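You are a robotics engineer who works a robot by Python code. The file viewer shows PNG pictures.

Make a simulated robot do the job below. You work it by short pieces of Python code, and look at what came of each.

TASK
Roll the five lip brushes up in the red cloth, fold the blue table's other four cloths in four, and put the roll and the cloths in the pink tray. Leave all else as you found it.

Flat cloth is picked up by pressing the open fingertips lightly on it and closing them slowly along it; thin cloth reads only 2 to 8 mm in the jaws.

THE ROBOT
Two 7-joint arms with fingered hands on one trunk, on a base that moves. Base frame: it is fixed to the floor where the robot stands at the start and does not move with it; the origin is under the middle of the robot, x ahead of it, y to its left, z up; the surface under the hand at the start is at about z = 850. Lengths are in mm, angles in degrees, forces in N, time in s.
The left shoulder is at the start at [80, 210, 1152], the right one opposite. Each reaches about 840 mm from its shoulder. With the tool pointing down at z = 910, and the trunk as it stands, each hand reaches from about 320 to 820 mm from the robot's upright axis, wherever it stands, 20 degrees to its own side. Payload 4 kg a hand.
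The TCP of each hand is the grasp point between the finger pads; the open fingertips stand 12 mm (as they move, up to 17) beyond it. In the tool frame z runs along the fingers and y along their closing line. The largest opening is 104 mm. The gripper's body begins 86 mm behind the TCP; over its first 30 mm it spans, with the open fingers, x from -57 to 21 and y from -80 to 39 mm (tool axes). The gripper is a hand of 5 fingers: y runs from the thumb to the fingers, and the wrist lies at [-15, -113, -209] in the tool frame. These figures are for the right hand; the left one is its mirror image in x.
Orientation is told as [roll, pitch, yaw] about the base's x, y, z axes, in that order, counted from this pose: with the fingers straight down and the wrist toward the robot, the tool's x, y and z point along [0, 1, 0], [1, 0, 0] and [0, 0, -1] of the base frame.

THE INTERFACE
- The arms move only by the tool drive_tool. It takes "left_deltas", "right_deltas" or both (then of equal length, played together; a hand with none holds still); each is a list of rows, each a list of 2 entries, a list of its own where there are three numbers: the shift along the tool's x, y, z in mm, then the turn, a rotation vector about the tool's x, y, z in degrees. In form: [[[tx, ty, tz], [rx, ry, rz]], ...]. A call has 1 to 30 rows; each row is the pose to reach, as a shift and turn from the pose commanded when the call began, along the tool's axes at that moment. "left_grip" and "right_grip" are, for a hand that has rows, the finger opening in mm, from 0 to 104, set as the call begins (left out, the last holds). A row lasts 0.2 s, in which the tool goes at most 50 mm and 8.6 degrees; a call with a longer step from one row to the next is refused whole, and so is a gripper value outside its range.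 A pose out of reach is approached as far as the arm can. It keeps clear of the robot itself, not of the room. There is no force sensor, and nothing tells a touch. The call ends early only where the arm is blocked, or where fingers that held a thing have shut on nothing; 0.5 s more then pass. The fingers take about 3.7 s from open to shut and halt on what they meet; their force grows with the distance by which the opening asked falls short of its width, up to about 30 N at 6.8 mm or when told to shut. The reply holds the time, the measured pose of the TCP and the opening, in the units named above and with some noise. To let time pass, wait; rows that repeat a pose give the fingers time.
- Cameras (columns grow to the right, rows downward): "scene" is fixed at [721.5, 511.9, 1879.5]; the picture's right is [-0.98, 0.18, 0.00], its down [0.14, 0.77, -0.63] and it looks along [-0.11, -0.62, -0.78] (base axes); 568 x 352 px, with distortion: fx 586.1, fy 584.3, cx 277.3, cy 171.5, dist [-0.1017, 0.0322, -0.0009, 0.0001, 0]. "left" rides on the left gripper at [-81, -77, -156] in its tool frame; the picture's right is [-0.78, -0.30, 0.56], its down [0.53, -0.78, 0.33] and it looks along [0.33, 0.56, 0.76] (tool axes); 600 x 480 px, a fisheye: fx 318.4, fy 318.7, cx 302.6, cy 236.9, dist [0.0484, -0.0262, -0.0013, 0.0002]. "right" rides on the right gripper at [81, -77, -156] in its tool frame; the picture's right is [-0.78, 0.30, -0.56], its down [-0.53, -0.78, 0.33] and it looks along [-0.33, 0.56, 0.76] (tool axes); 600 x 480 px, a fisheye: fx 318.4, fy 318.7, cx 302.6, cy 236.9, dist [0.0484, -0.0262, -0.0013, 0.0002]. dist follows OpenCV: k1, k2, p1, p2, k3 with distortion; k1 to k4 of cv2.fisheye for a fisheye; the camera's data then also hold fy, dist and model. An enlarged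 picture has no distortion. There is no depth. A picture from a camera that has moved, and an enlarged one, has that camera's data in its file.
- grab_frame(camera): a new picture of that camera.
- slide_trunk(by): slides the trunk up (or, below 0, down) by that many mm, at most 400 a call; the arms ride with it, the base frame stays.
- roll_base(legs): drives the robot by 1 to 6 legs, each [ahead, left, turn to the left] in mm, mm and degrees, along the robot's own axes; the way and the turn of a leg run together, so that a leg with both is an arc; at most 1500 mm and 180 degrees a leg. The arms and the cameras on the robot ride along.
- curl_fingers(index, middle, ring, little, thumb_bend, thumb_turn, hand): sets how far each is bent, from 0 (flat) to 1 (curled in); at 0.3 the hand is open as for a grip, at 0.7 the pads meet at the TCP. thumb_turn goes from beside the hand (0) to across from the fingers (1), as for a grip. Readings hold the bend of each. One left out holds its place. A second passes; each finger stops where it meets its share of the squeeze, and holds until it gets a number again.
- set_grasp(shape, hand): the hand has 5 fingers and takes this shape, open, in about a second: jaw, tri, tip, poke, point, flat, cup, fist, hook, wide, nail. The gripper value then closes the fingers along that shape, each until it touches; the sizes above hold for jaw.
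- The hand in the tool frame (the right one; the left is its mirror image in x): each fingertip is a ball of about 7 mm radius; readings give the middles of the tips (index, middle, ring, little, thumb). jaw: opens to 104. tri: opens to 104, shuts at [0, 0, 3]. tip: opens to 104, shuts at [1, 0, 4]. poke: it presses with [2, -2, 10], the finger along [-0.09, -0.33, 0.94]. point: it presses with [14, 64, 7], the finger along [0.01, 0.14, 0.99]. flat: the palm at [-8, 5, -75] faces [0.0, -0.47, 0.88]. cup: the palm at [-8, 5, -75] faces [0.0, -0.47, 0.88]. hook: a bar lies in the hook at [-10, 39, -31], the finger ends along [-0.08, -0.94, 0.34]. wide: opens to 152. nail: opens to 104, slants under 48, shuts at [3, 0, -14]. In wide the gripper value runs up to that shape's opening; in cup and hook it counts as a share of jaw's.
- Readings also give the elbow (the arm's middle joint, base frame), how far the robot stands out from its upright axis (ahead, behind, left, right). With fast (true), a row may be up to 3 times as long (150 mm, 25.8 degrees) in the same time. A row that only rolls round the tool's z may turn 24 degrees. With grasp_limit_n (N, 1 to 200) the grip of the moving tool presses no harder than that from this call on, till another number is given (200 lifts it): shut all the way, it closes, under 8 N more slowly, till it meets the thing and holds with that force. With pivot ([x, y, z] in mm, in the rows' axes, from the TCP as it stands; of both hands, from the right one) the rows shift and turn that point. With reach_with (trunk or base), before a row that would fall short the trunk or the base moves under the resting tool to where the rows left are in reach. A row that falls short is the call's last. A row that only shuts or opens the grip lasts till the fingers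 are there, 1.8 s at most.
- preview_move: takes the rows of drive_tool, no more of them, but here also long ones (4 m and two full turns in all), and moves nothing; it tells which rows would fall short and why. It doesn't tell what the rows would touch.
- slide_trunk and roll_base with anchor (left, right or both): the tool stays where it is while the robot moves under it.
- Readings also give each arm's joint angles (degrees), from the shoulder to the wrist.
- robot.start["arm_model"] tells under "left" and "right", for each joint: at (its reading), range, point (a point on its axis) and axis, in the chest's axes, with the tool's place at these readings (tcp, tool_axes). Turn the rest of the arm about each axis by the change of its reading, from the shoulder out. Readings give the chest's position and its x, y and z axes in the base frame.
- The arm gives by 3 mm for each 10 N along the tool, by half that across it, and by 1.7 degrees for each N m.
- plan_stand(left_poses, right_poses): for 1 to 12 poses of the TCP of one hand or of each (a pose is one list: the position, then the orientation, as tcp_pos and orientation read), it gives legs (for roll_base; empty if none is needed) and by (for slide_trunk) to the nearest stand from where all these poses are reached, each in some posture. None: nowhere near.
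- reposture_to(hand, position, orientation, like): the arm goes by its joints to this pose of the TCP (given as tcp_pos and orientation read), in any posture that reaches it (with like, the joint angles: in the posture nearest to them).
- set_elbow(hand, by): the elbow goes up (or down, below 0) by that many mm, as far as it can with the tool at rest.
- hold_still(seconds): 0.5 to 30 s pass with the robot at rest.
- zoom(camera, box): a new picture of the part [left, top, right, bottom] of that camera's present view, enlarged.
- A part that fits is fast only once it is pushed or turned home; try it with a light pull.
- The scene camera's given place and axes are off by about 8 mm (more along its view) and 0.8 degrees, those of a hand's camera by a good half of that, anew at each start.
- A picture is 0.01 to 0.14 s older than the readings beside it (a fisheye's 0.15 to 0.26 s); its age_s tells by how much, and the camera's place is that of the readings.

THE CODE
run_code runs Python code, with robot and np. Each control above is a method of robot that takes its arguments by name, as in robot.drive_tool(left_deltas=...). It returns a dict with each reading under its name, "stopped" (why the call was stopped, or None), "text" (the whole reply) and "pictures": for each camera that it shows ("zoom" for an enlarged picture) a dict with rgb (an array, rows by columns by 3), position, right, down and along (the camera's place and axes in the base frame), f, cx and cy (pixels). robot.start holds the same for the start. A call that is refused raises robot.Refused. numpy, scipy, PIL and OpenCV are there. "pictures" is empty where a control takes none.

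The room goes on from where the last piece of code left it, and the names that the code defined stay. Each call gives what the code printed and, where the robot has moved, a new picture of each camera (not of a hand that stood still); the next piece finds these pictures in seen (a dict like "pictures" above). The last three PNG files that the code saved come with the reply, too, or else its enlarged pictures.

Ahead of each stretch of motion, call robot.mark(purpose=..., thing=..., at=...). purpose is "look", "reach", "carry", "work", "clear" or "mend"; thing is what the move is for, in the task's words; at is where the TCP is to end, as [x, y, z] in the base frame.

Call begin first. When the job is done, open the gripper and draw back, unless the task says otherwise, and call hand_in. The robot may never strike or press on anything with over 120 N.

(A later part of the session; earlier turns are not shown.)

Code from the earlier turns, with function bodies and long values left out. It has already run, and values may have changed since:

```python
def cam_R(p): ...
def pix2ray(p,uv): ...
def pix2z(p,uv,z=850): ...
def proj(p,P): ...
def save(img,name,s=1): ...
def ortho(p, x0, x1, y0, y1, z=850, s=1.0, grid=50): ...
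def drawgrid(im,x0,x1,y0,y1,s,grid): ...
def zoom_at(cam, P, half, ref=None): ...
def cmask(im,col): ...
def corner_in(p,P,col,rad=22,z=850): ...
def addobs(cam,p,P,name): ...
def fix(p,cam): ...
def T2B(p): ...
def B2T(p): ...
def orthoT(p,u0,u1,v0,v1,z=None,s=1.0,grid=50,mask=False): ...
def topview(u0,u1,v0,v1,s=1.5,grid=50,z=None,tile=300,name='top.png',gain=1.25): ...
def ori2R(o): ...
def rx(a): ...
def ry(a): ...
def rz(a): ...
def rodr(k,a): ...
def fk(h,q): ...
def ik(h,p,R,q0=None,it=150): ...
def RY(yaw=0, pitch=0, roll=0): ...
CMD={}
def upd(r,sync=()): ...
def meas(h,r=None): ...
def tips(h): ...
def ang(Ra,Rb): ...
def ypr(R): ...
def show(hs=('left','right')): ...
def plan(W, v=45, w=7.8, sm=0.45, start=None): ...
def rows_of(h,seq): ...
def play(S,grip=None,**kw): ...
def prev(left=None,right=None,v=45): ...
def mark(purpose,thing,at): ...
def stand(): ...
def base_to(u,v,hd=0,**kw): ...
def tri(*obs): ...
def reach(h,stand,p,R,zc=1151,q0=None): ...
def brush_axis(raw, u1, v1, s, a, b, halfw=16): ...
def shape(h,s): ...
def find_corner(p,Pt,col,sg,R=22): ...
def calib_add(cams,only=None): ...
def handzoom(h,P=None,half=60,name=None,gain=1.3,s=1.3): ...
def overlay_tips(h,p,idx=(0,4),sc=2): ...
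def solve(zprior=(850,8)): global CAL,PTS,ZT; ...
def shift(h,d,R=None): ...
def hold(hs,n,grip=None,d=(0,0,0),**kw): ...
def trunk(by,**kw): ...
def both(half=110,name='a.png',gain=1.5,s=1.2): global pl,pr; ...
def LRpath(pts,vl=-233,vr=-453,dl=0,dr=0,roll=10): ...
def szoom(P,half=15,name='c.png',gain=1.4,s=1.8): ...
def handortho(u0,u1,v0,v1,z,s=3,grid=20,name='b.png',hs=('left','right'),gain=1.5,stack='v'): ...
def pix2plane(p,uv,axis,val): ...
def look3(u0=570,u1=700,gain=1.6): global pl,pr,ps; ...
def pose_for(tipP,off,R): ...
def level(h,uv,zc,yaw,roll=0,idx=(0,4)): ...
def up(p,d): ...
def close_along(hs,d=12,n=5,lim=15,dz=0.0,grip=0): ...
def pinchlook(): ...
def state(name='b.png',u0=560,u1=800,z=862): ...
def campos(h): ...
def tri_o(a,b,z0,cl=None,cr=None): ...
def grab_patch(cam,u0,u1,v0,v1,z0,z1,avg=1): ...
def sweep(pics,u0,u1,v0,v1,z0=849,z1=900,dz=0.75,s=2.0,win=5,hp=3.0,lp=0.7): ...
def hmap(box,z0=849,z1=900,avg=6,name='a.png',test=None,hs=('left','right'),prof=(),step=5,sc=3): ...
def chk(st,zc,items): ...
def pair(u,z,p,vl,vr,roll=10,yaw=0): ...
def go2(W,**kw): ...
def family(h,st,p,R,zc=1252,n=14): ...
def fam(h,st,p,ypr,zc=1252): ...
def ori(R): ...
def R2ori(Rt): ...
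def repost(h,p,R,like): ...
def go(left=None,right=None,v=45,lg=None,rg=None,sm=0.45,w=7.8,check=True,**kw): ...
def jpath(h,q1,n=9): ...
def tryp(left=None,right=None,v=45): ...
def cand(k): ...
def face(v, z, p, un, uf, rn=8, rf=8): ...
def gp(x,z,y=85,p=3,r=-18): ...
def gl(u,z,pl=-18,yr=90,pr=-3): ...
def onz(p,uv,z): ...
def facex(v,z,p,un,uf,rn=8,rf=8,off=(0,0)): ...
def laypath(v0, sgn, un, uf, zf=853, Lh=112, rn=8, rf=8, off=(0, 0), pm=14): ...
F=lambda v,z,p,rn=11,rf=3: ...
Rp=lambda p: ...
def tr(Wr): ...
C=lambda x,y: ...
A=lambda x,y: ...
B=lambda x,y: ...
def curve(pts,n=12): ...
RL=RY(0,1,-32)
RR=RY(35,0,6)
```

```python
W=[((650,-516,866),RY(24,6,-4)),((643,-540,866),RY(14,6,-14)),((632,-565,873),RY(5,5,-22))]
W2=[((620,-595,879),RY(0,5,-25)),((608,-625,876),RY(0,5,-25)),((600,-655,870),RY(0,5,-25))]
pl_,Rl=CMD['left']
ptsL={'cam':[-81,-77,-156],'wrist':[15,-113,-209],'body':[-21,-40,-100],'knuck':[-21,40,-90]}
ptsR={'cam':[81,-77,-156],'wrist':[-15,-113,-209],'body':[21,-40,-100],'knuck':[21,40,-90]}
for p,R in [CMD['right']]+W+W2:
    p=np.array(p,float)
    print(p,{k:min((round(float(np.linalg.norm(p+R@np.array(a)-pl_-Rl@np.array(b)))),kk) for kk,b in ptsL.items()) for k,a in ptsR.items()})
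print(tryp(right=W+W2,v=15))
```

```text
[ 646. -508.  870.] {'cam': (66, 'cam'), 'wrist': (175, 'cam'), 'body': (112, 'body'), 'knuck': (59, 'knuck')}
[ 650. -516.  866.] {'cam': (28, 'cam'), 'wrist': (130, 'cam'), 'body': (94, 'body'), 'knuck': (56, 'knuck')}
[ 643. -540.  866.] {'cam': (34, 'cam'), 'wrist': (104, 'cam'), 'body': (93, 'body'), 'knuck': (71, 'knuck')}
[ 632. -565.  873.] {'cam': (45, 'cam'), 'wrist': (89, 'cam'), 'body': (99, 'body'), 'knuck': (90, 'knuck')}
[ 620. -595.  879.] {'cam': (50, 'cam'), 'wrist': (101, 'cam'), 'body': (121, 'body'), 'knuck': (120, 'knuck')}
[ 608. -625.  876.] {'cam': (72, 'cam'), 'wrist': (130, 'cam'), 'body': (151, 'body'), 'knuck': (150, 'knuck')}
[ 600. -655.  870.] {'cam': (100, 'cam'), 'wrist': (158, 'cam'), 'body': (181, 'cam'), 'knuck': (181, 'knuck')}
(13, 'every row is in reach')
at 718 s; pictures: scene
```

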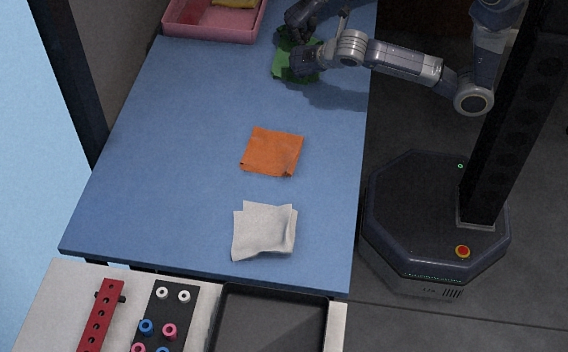

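```python
def clear(pR,pL=None):
    pl_,Rl=CMD['left'] if pL is None else pL
    p,R=pR; p=np.array(p,float); pl_=np.array(pl_,float)
    ptsL={'cam':[-81,-77,-156],'camarm':[-45,-77,-145],'wrist':[15,-113,-209],'w2':[10,-80,-160],'body':[-10,-40,-100],'knuck':[-10,40,-90]}
    ptsR={k:[-a[0],a[1],a[2]] for k,a in ptsL.items()}
    return {k:min((round(float(np.linalg.norm(p+R@np.array(a)-pl_-Rl@np.array(b)))),kk) for kk,b in ptsL.items()) for k,a in ptsR.items() if k in('cam','wrist','w2','body','knuck')}
for pos,ys in [((650,-516,866),[(35,0,6),(35,20,6),(45,20,0),(50,25,0),(55,30,5),(40,25,10)]),((643,-540,866),[(35,0,0),(35,20,0),(45,20,-5),(50,25,0),(35,10,-10)]),((632,-565,873),[(35,10,-10),(35,20,-10),(25,10,-10),(35,20,-20)])]:
    for y in ys: print(pos,y,clear((pos,RY(*y))))
```

```text
(650, -516, 866) (35, 0, 6) {'cam': (74, 'cam'), 'wrist': (182, 'cam'), 'w2': (158, 'cam'), 'body': (140, 'body'), 'knuck': (87, 'knuck')}
(650, -516, 866) (35, 20, 6) {'cam': (63, 'cam'), 'wrist': (172, 'cam'), 'w2': (151, 'cam'), 'body': (116, 'knuck'), 'knuck': (78, 'knuck')}
(650, -516, 866) (45, 20, 0) {'cam': (47, 'cam'), 'wrist': (158, 'cam'), 'w2': (138, 'cam'), 'body': (110, 'knuck'), 'knuck': (58, 'knuck')}
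(650, -516, 866) (50, 25, 0) {'cam': (48, 'cam'), 'wrist': (158, 'cam'), 'w2': (139, 'cam'), 'body': (103, 'knuck'), 'knuck': (51, 'knuck')}
(650, -516, 866) (55, 30, 5) {'cam': (62, 'cam'), 'wrist': (173, 'cam'), 'w2': (152, 'cam'), 'body': (99, 'knuck'), 'knuck': (52, 'knuck')}
(650, -516, 866) (40, 25, 10) {'cam': (79, 'cam'), 'wrist': (187, 'cam'), 'w2': (165, 'cam'), 'body': (114, 'knuck'), 'knuck': (78, 'knuck')}
(643, -540, 866) (35, 0, 0) {'cam': (87, 'cam'), 'wrist': (187, 'cam'), 'w2': (164, 'cam'), 'body': (150, 'cam'), 'knuck': (101, 'knuck')}
(643, -540, 866) (35, 20, 0) {'cam': (59, 'cam'), 'wrist': (168, 'cam'), 'w2': (150, 'cam'), 'body': (133, 'knuck'), 'knuck': (88, 'knuck')}
(643, -540, 866) (45, 20, -5) {'cam': (56, 'cam'), 'wrist': (157, 'cam'), 'w2': (139, 'cam'), 'body': (131, 'knuck'), 'knuck': (72, 'knuck')}
(643, -540, 866) (50, 25, 0) {'cam': (63, 'cam'), 'wrist': (171, 'cam'), 'w2': (151, 'cam'), 'body': (127, 'knuck'), 'knuck': (71, 'knuck')}
(643, -540, 866) (35, 10, -10) {'cam': (54, 'cam'), 'wrist': (143, 'cam'), 'w2': (127, 'cam'), 'body': (130, 'body'), 'knuck': (79, 'knuck')}
(632, -565, 873) (35, 10, -10) {'cam': (78, 'cam'), 'wrist': (168, 'cam'), 'w2': (149, 'cam'), 'body': (145, 'cam'), 'knuck': (105, 'knuck')}
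(632, -565, 873) (35, 20, -10) {'cam': (58, 'cam'), 'wrist': (156, 'cam'), 'w2': (139, 'cam'), 'body': (141, 'cam'), 'knuck': (97, 'knuck')}
(632, -565, 873) (25, 10, -10) {'cam': (59, 'cam'), 'wrist': (155, 'cam'), 'w2': (139, 'cam'), 'body': (141, 'cam'), 'knuck': (111, 'knuck')}
(632, -565, 873) (35, 20, -20) {'cam': (54, 'cam'), 'wrist': (124, 'cam'), 'w2': (113, 'cam'), 'body': (129, 'cam'), 'knuck': (86, 'knuck')}
at 718 s; pictures: none, as the robot has not moved
```

```python
W=[((651,-513,866),RY(40,14,9)),((644,-540,866),RY(38,19,5)),((633,-567,872),RY(35,15,-5))]
for w in W: print(clear(w)['cam'])
mark('mend','green cloth',(600,-655,870))
go(right=W,v=12)
show()
handortho(560,760,-680,-400,856,s=3,grid=20,name='b.png',gain=1.4)
a=handzoom('left',[tips('right')[0],tips('right')[4]],70); b=handzoom('right',[tips('right')[0],tips('right')[4]],80)
save(np.clip(np.hstack([a['rgb'],b['rgb']])*1.6,0,255).astype(np.uint8),'a.png',1.2)
szoom([(580,-400,855),(740,-400,855),(580,-660,855),(740,-660,855)],10,'c.png',1.4)
```

```text
(70, 'cam')
(75, 'cam')
(76, 'cam')
left uvz [ 625.2 -448.1  860.7] ypr [ -0.1   1.  -32. ] err [ 0.2 -0.1 -0.6] w 0.0 q [-45   3  45 100  26 -64   8] elb [ 223. -324.  951.]
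right uvz [ 632.9 -566.4  872.4] ypr [35.  15.  -5.1] err [-0.1  0.6  0.4] w 0.0 q [ 24  45 -72  88  33 -81  15] elb [ 414. -834. 1035.]
t 721.6 stopped None
at 728 s; pictures: scene, right, b.png, a.png, c.png
```

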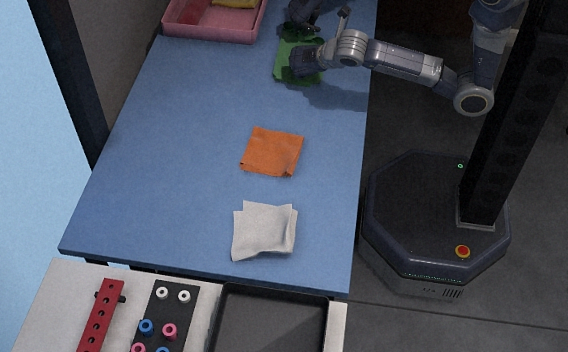

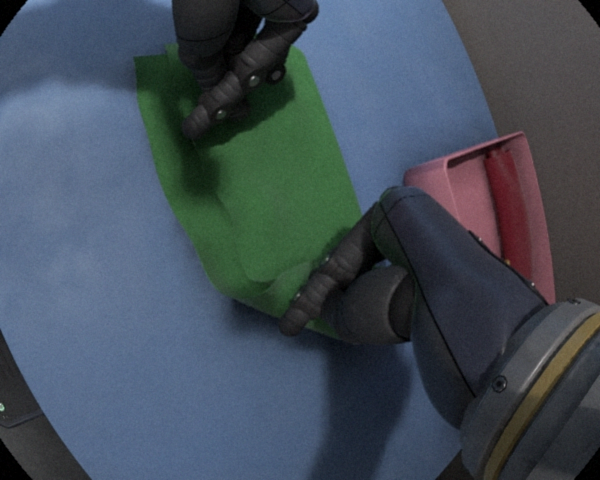

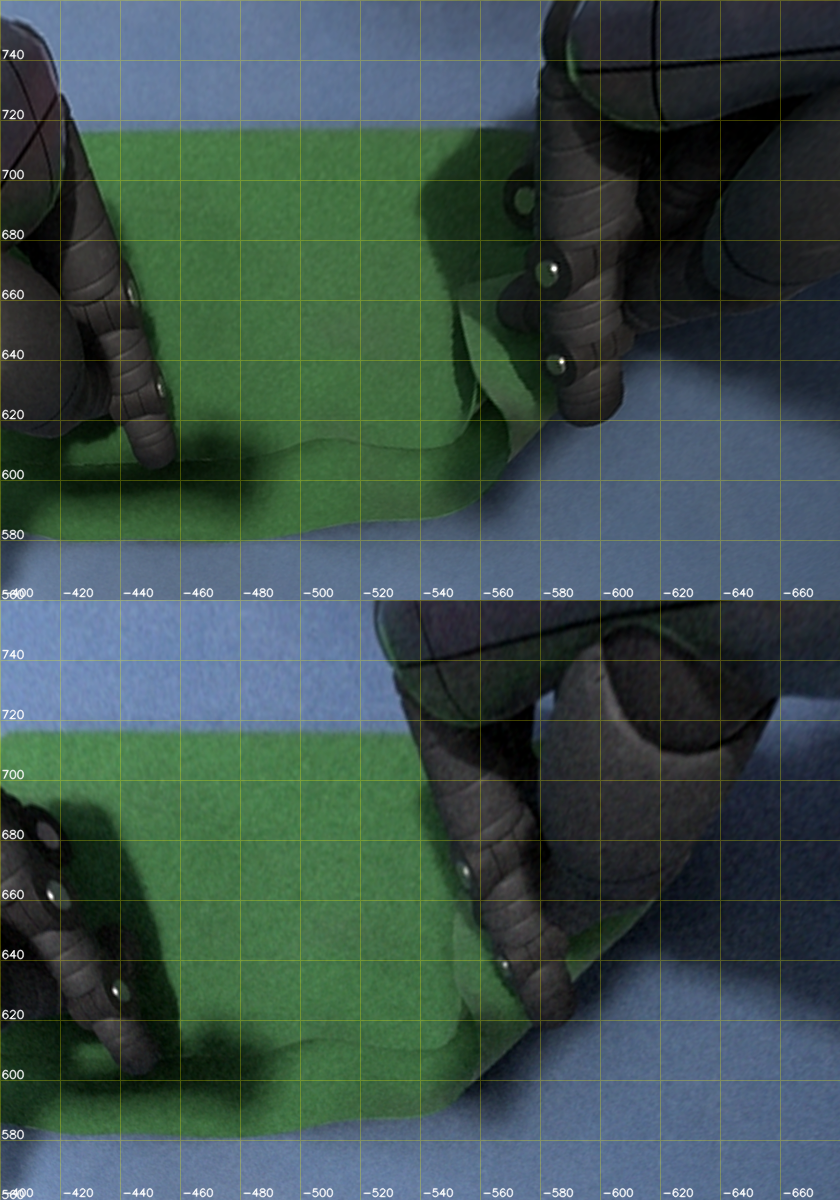

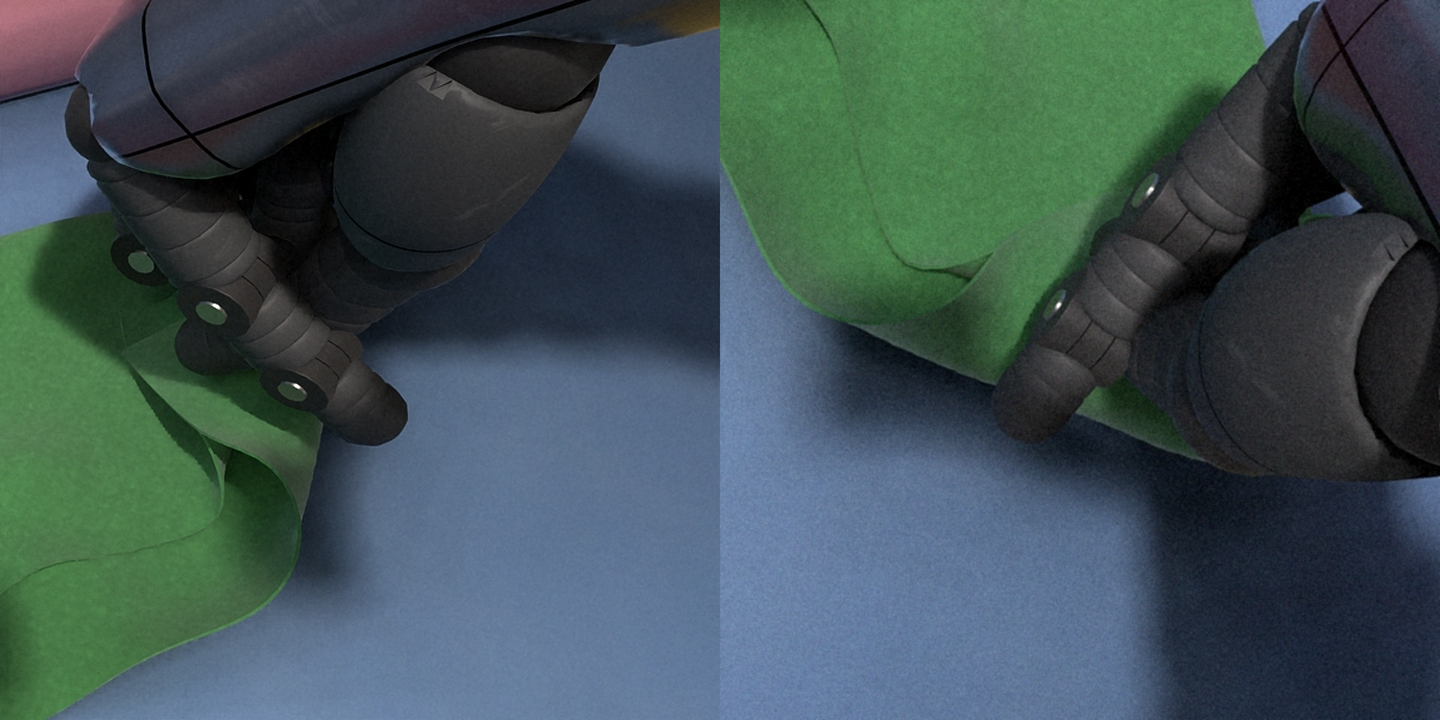

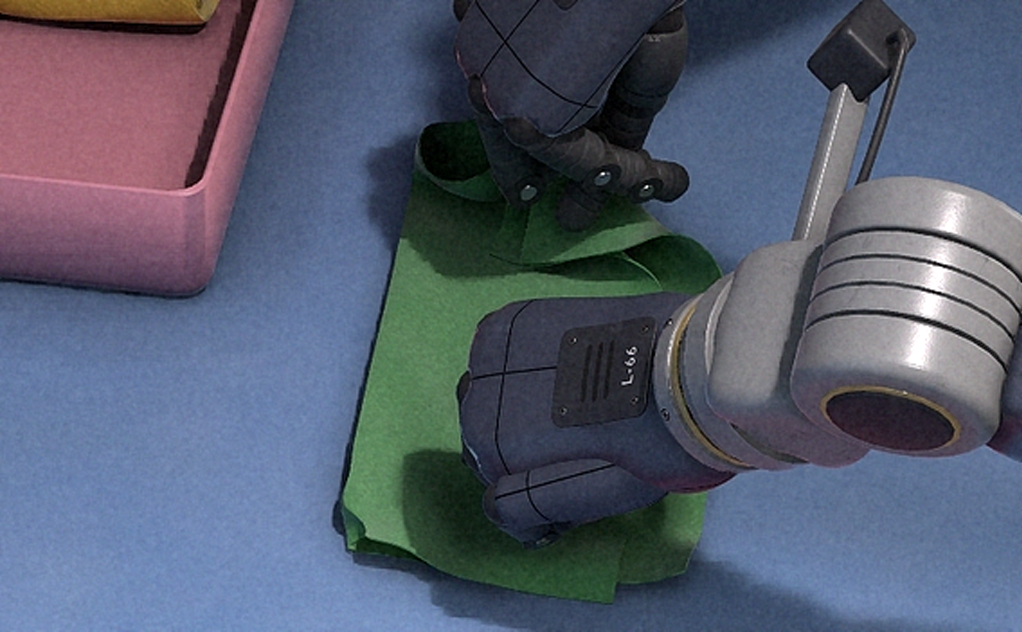

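```python
print(tips('right').round(1)[[0,4]])
W=[((622,-595,869),RY(33,12,-8)),((610,-625,868),RY(30,8,-10)),((602,-650,868),RY(28,4,-8)),((604,-662,890),RY(28,-2,0))]
print(tryp(right=W,v=15))
go(right=W,v=[14,14,14,20])
show()
handortho(560,760,-690,-390,856,s=3,grid=20,name='b.png',gain=1.4)
szoom([(580,-400,855),(740,-400,855),(580,-660,855),(740,-660,855)],10,'c.png',1.4)
```

```text
[[ 612.3 -571.1  887.2]
 [ 645.4 -559.9  876.5]]
(9, 'every row is in reach')
left uvz [ 625.  -448.6  860.7] ypr [ -0.1   1.  -32. ] err [ 0.  -0.6 -0.6] w 0.0 q [-45   3  45 100  26 -64   8] elb [ 224. -325.  950.]
right uvz [ 604.1 -661.8  890. ] ypr [28.  -2.   0.1] err [ 0.1  0.2 -0. ] w 0.0 q [ 70  31 -90 110  31 -68   3] elb [ 266. -885.  994.]
t 734.2 stopped None
at 738 s; pictures: scene, right, b.png, c.png
```

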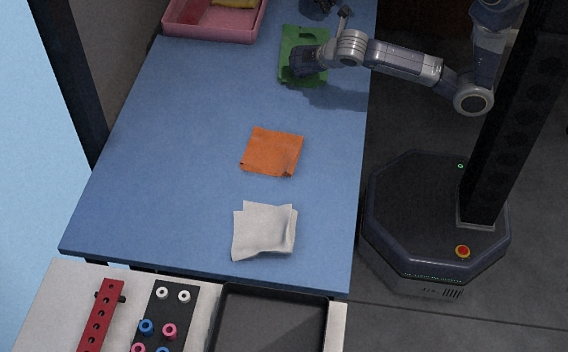

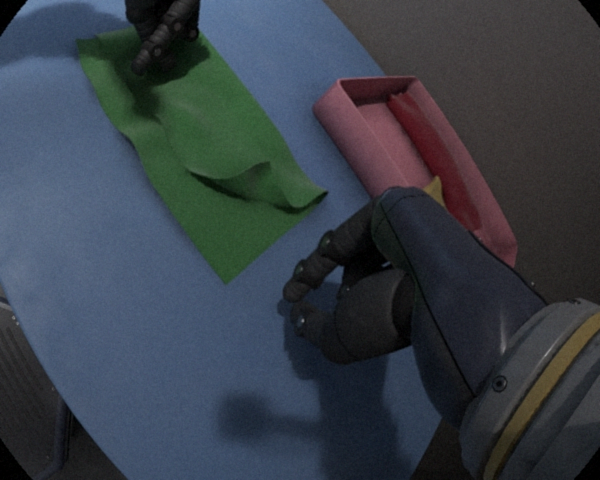

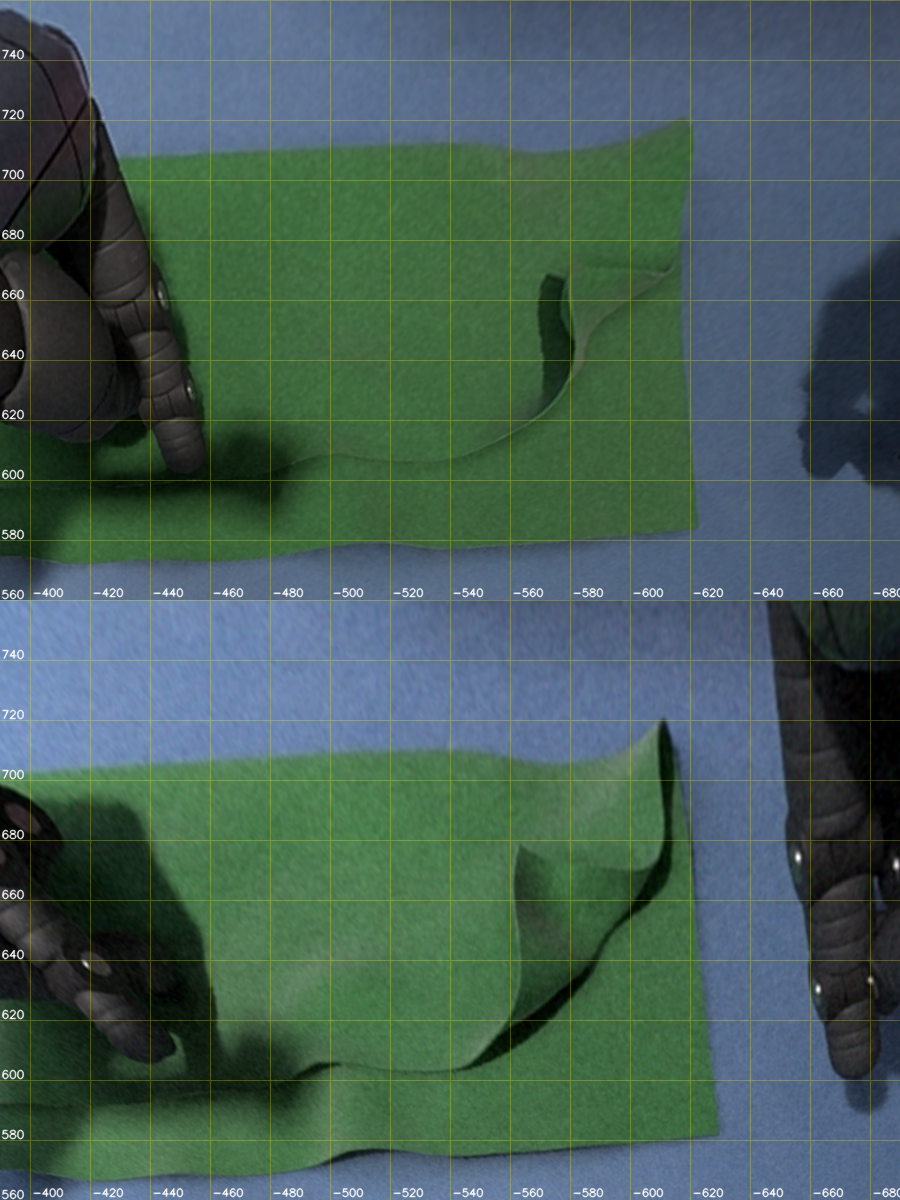

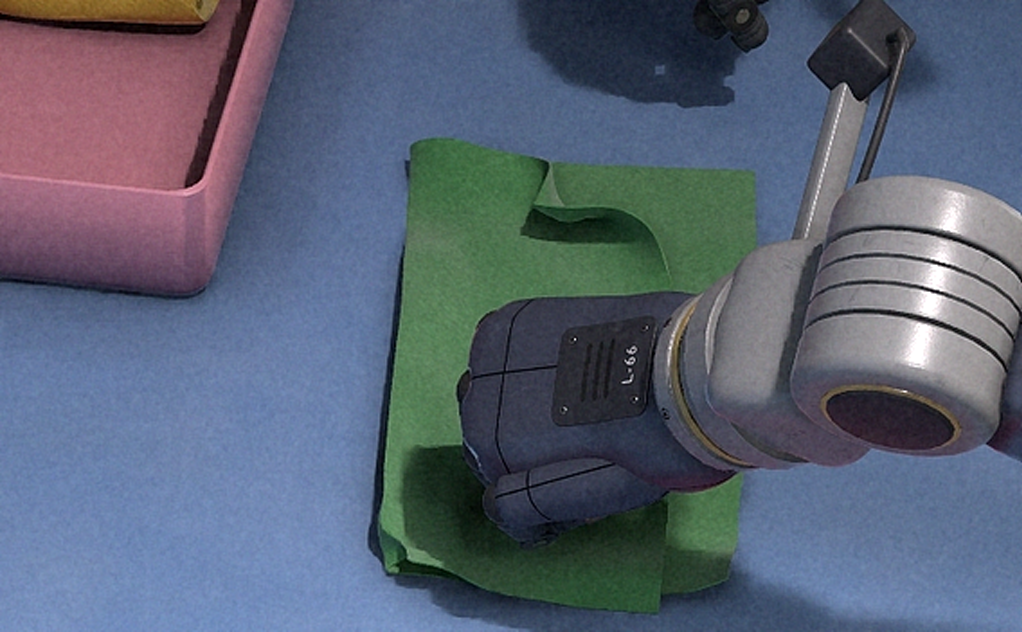

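```python
c=-498
un,uf=588,695
WL=[((622,-446,885),RY(-3,-1,-28)),((592,c+85,925),RY(-35,-6,-12)),((585,c+55,930),RY(-66,-4,2)),((un,c,915),RY(-90,0,8))]
WR=[((612,-655,905),RY(33,-3,2)),((650,c-120,930),RY(50,-4,6)),((685,c-65,930),RY(72,-3,8)),((uf,c,915),RY(90,0,8))]
for a,b in zip(WL,WR): print(clear(b,a))
print(tryp(WL,WR))
WL2=WL+[((un,c,859),RY(-90,0.6,8)),((un+15,c,960),RY(-90,0,9)),((un+40,c-20,1020),RY(-90,0,10))]
WR2=WR+[((uf,c,859),RY(90,0,8)),((uf+3,c,960),RY(90,0,6)),((uf+28,c-20,1020),RY(90,0,4))]
print(tryp(WL2,WR2))
p=szoom([(560,-350,855),(740,-350,855),(560,-660,855),(740,-660,855)],10,'c.png',1.4)
topview(550,750,-660,-350,s=3,grid=20,z=853,name='top.png',gain=1.4);
```

```text
{'cam': (203, 'cam'), 'wrist': (306, 'cam'), 'w2': (276, 'cam'), 'body': (242, 'cam'), 'knuck': (219, 'knuck')}
{'cam': (244, 'knuck'), 'wrist': (335, 'knuck'), 'w2': (289, 'knuck'), 'body': (231, 'knuck'), 'knuck': (176, 'knuck')}
{'cam': (164, 'knuck'), 'wrist': (261, 'knuck'), 'w2': (213, 'knuck'), 'body': (156, 'knuck'), 'knuck': (123, 'knuck')}
{'cam': (112, 'knuck'), 'wrist': (222, 'knuck'), 'w2': (180, 'knuck'), 'body': (134, 'knuck'), 'knuck': (134, 'body')}
(14, 'every row is in reach')
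(19, 'every row is in reach')
at 743 s; pictures: scene, right, c.png, top.png
```

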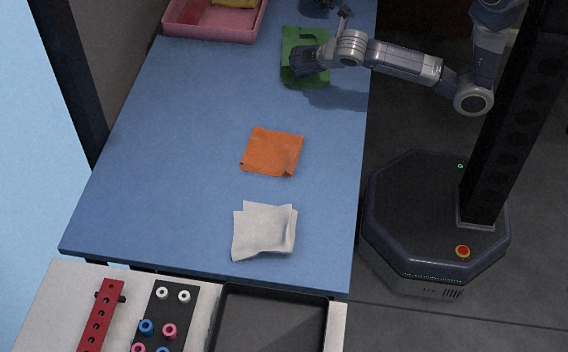

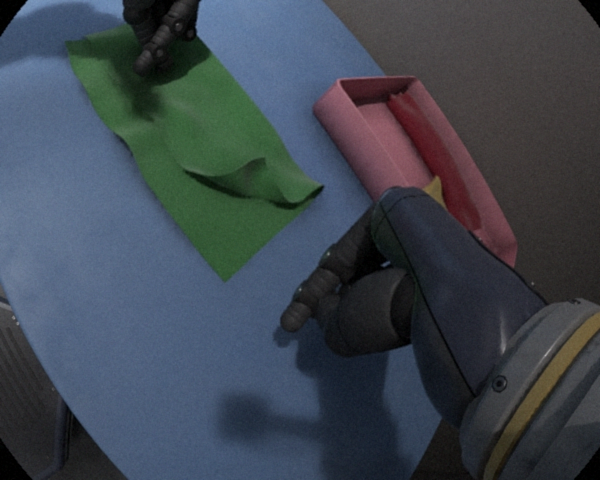

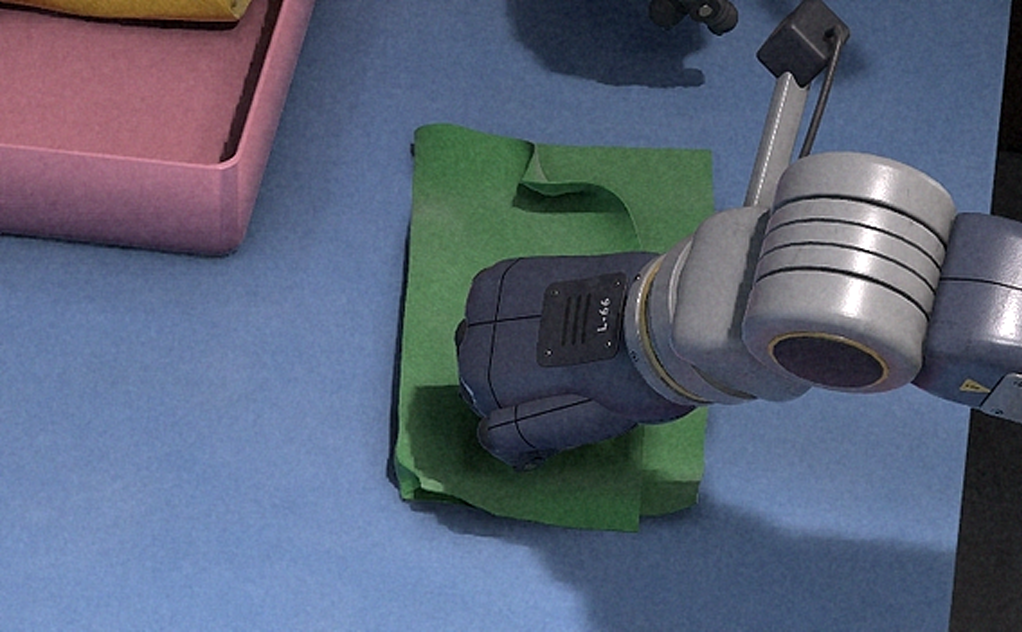

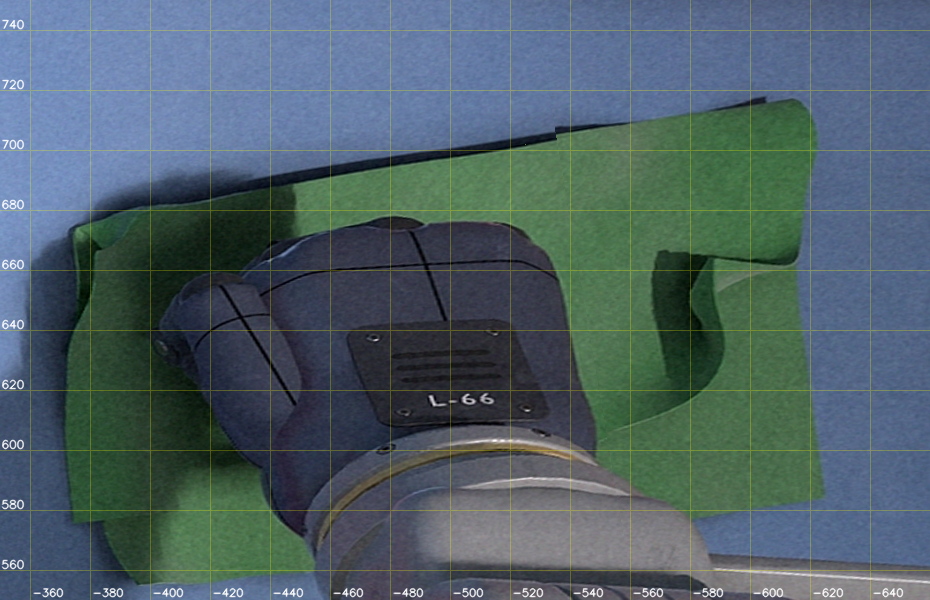

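```python
mark('reach','green cloth',(585,-500,859))
go(left=[((624,-447,882),RY(0,0,-31))],right=[((607,-660,900),RY(30,-2,1))],v=25)
WL=[((592,c+90,920),RY(-35,-6,-12)),((580,c+60,930),RY(-62,-4,2))]
WR=[((640,c-135,925),RY(48,-4,6)),((680,c-75,932),RY(70,-3,8))]
go(WL,WR,lg=40,rg=40)
show()
topview(530,750,-660,-350,s=3,grid=20,z=853,name='top.png',gain=1.4);
handortho(530,750,-660,-350,853,s=2.6,grid=20,name='b.png',gain=1.4)
```

```text
left uvz [ 579.8 -438.3  929.9] ypr [-62.1  -4.1   2. ] err [-0.2 -0.3 -0.1] w 40.7 q [ -35   16   39  109   27 -101  -57] elb [ 282. -363.  958.]
right uvz [ 679.8 -573.2  932.1] ypr [69.8 -2.8  8. ] err [-0.2 -0.2  0.1] w 40.7 q [ 30  56 -67  72  81 -71 -38] elb [ 434. -874. 1079.]
t 747.5 stopped None
at 748 s; pictures: scene, right, left, top.png, b.png
```

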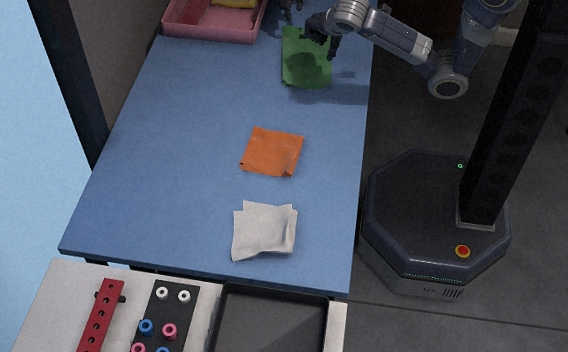

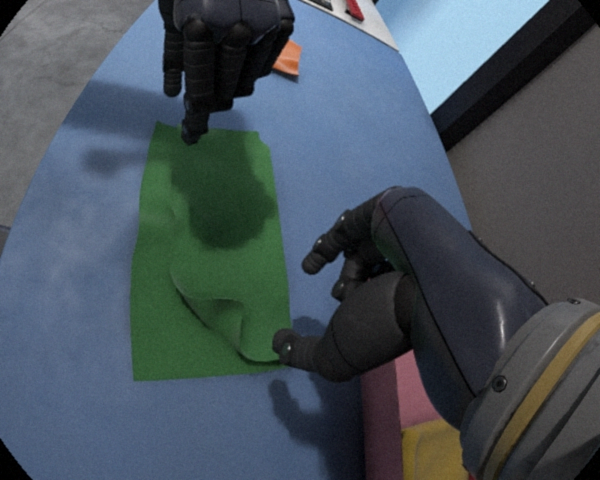

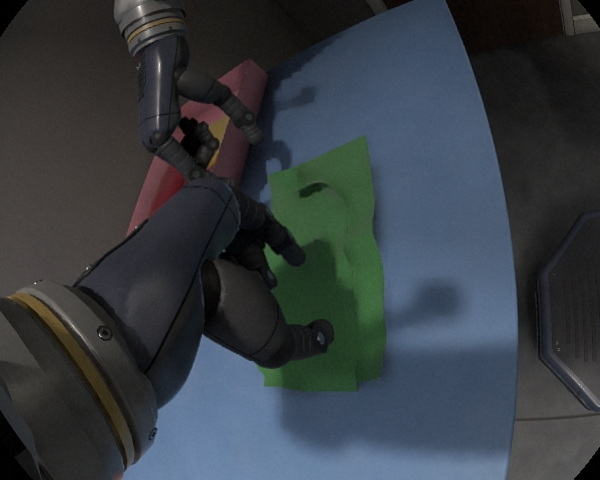

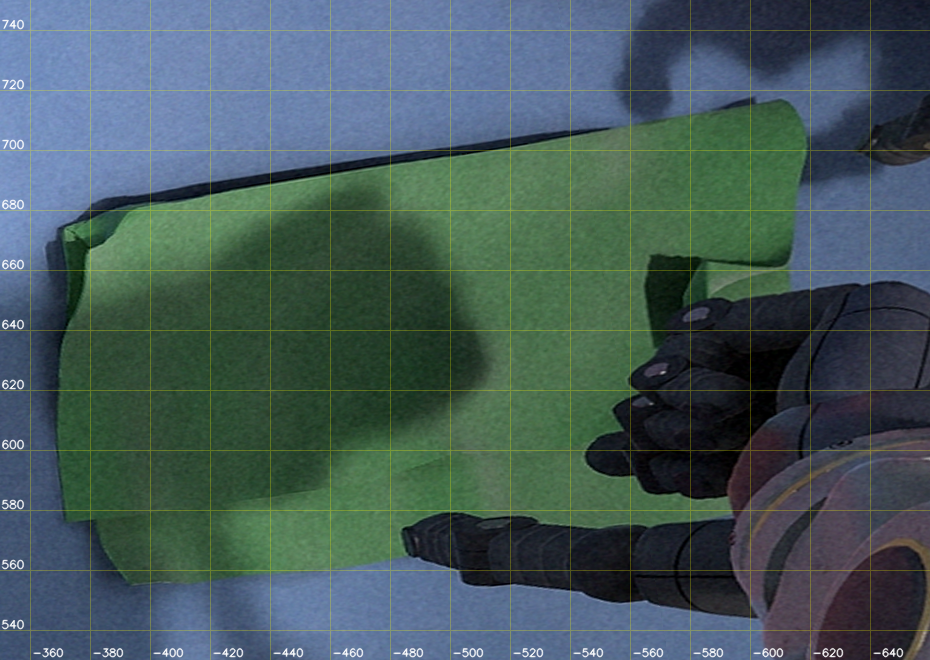

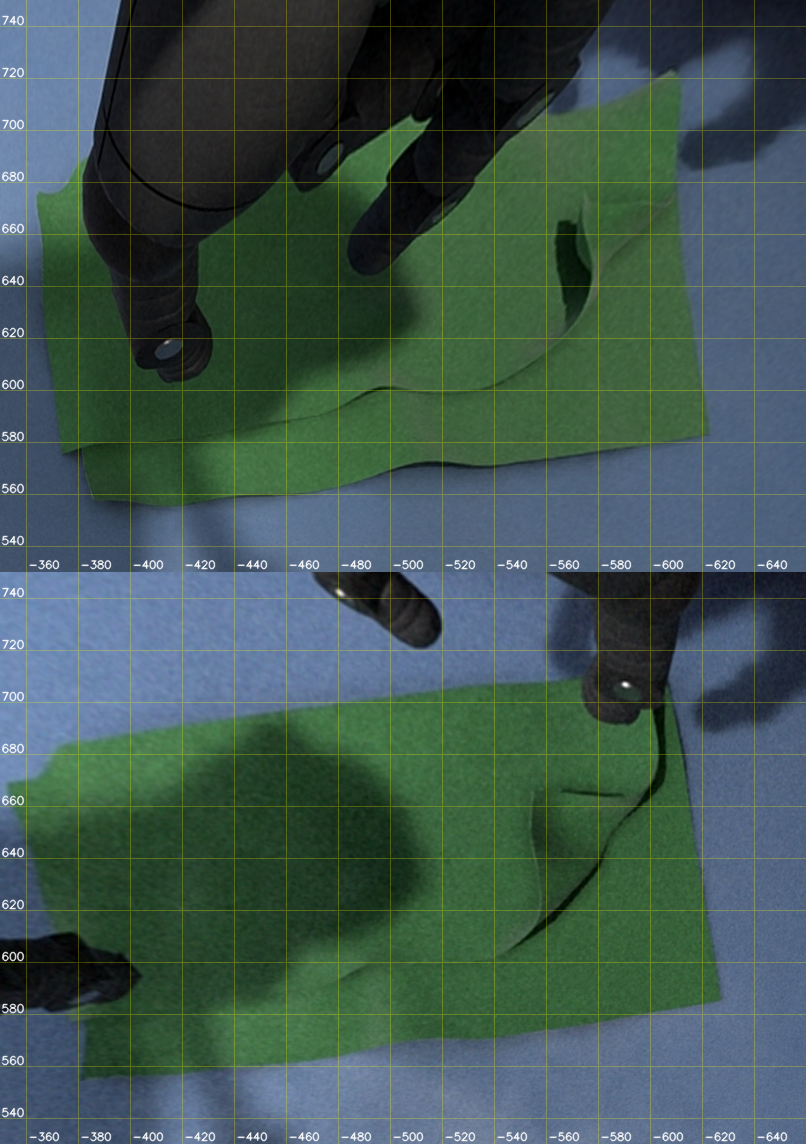

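```python
aL=(np.array([581.5,-498,858.6]),RY(-84,0.6,8)); aR=(np.array([682,-485,859.5]),RY(95,-0.2,8))
WL=[((580,-478,915),RY(-78,-1,6)),up(aL,22),up(aL,7),aL]
WR=[((682,-515,918),RY(88,-1,8)),up(aR,22),up(aR,7),aR]
for a,b in zip(WL,WR): print(clear(b,a))
print(tryp(WL,WR,v=[45,30,12,4]))
mark('reach','green cloth',aL[0])
go(WL,WR,v=[45,30,12,4],grasp_limit_n=5)
show(); print(tips('left')[[0,4]].round(1),tips('right')[[0,4]].round(1))
both(70,gain=1.7)
```

```text
{'cam': (119, 'knuck'), 'wrist': (223, 'knuck'), 'w2': (177, 'knuck'), 'body': (122, 'knuck'), 'knuck': (125, 'knuck')}
{'cam': (107, 'knuck'), 'wrist': (216, 'knuck'), 'w2': (174, 'knuck'), 'body': (128, 'knuck'), 'knuck': (129, 'body')}
{'cam': (107, 'knuck'), 'wrist': (216, 'knuck'), 'w2': (174, 'knuck'), 'body': (128, 'knuck'), 'knuck': (129, 'body')}
{'cam': (107, 'knuck'), 'wrist': (216, 'knuck'), 'w2': (174, 'knuck'), 'body': (128, 'knuck'), 'knuck': (129, 'body')}
(8, 'every row is in reach')
left uvz [ 580.6 -499.1  862.4] ypr [-84.    0.    8.3] err [-0.9 -1.1  3.8] w 40.7 q [-38  15  30  95  26 -91 -74] elb [ 276. -359.  958.]
right uvz [ 682.2 -484.   862.6] ypr [95.2 -0.2  7.7] err [0.2 1.  3.1] w 40.7 q [  3  61 -64  39  91 -73 -69] elb [ 489. -764. 1099.]
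t 749.4 stopped None
[[ 584.  -526.5  859.1]
 [ 578.9 -470.7  859.5]] [[ 679.3 -457.   858.8]
 [ 684.8 -511.8  860. ]]
at 750 s; pictures: scene, right, left, a.png
```

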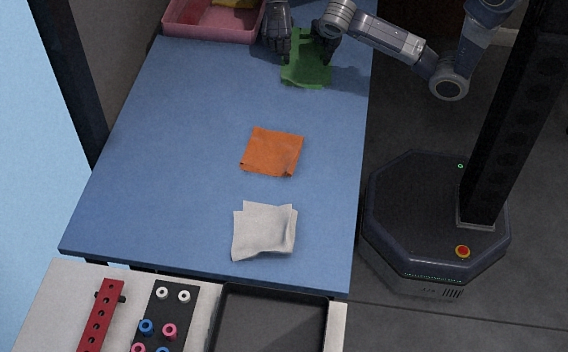

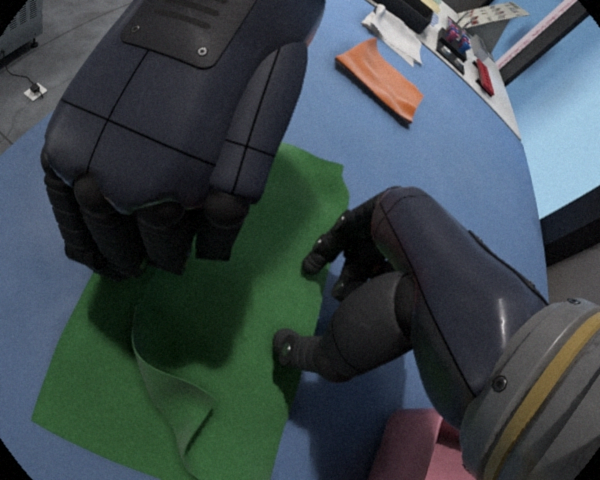

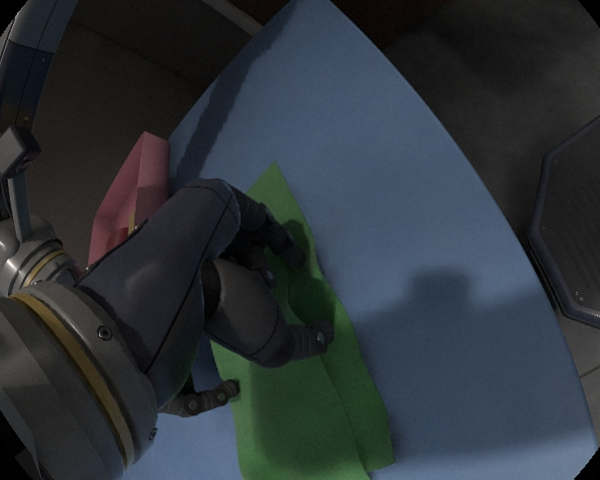

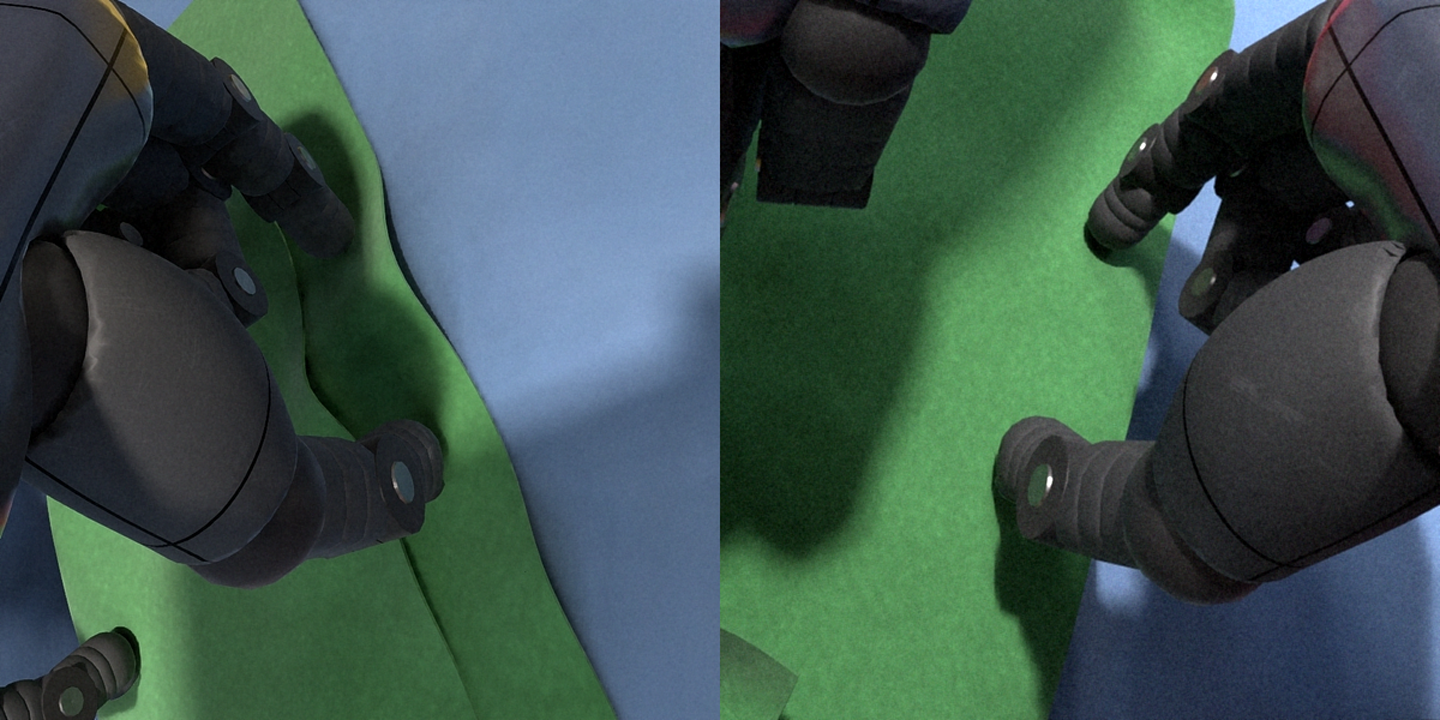

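```python
BH=('left','right')
mark('work','green cloth',aL[0])
close_along(BH,d={'left':-9,'right':9},n=3,lim=10,grip=24)
close_along(BH,d={'left':-3,'right':3},n=3,lim=10,grip=0,dz=0.3)
show(); 
for h in BH: t=tips(h); print(h,t[[0,4]].round(1),np.linalg.norm(t[0]-t[4]).round(1))
pinchlook()
szoom([(560,-350,855),(740,-350,855),(560,-660,855),(740,-660,855)],10,'c.png',1.4);
```

```text
left uvz [ 579.9 -487.6  861.2] ypr [-84.    0.3   8.2] err [-0.3 -1.5  2.3] w 9.9 q [-37  15  30  96  27 -92 -76] elb [ 274. -358.  957.]
right uvz [ 681.4 -472.6  861.5] ypr [95.2 -0.2  7.8] err [0.5 0.4 1.7] w 8.4 q [  1  61 -64  38  91 -73 -69] elb [ 490. -756. 1099.]
t 752.4 stopped None
left [[ 578.8 -493.7  858.4]
 [ 580.1 -478.9  860.1]] 15.0
right [[ 678.4 -467.7  860.1]
 [ 681.5 -484.3  860. ]] 16.9
at 752 s; pictures: scene, right, left, a.png, b.png, c.png
```

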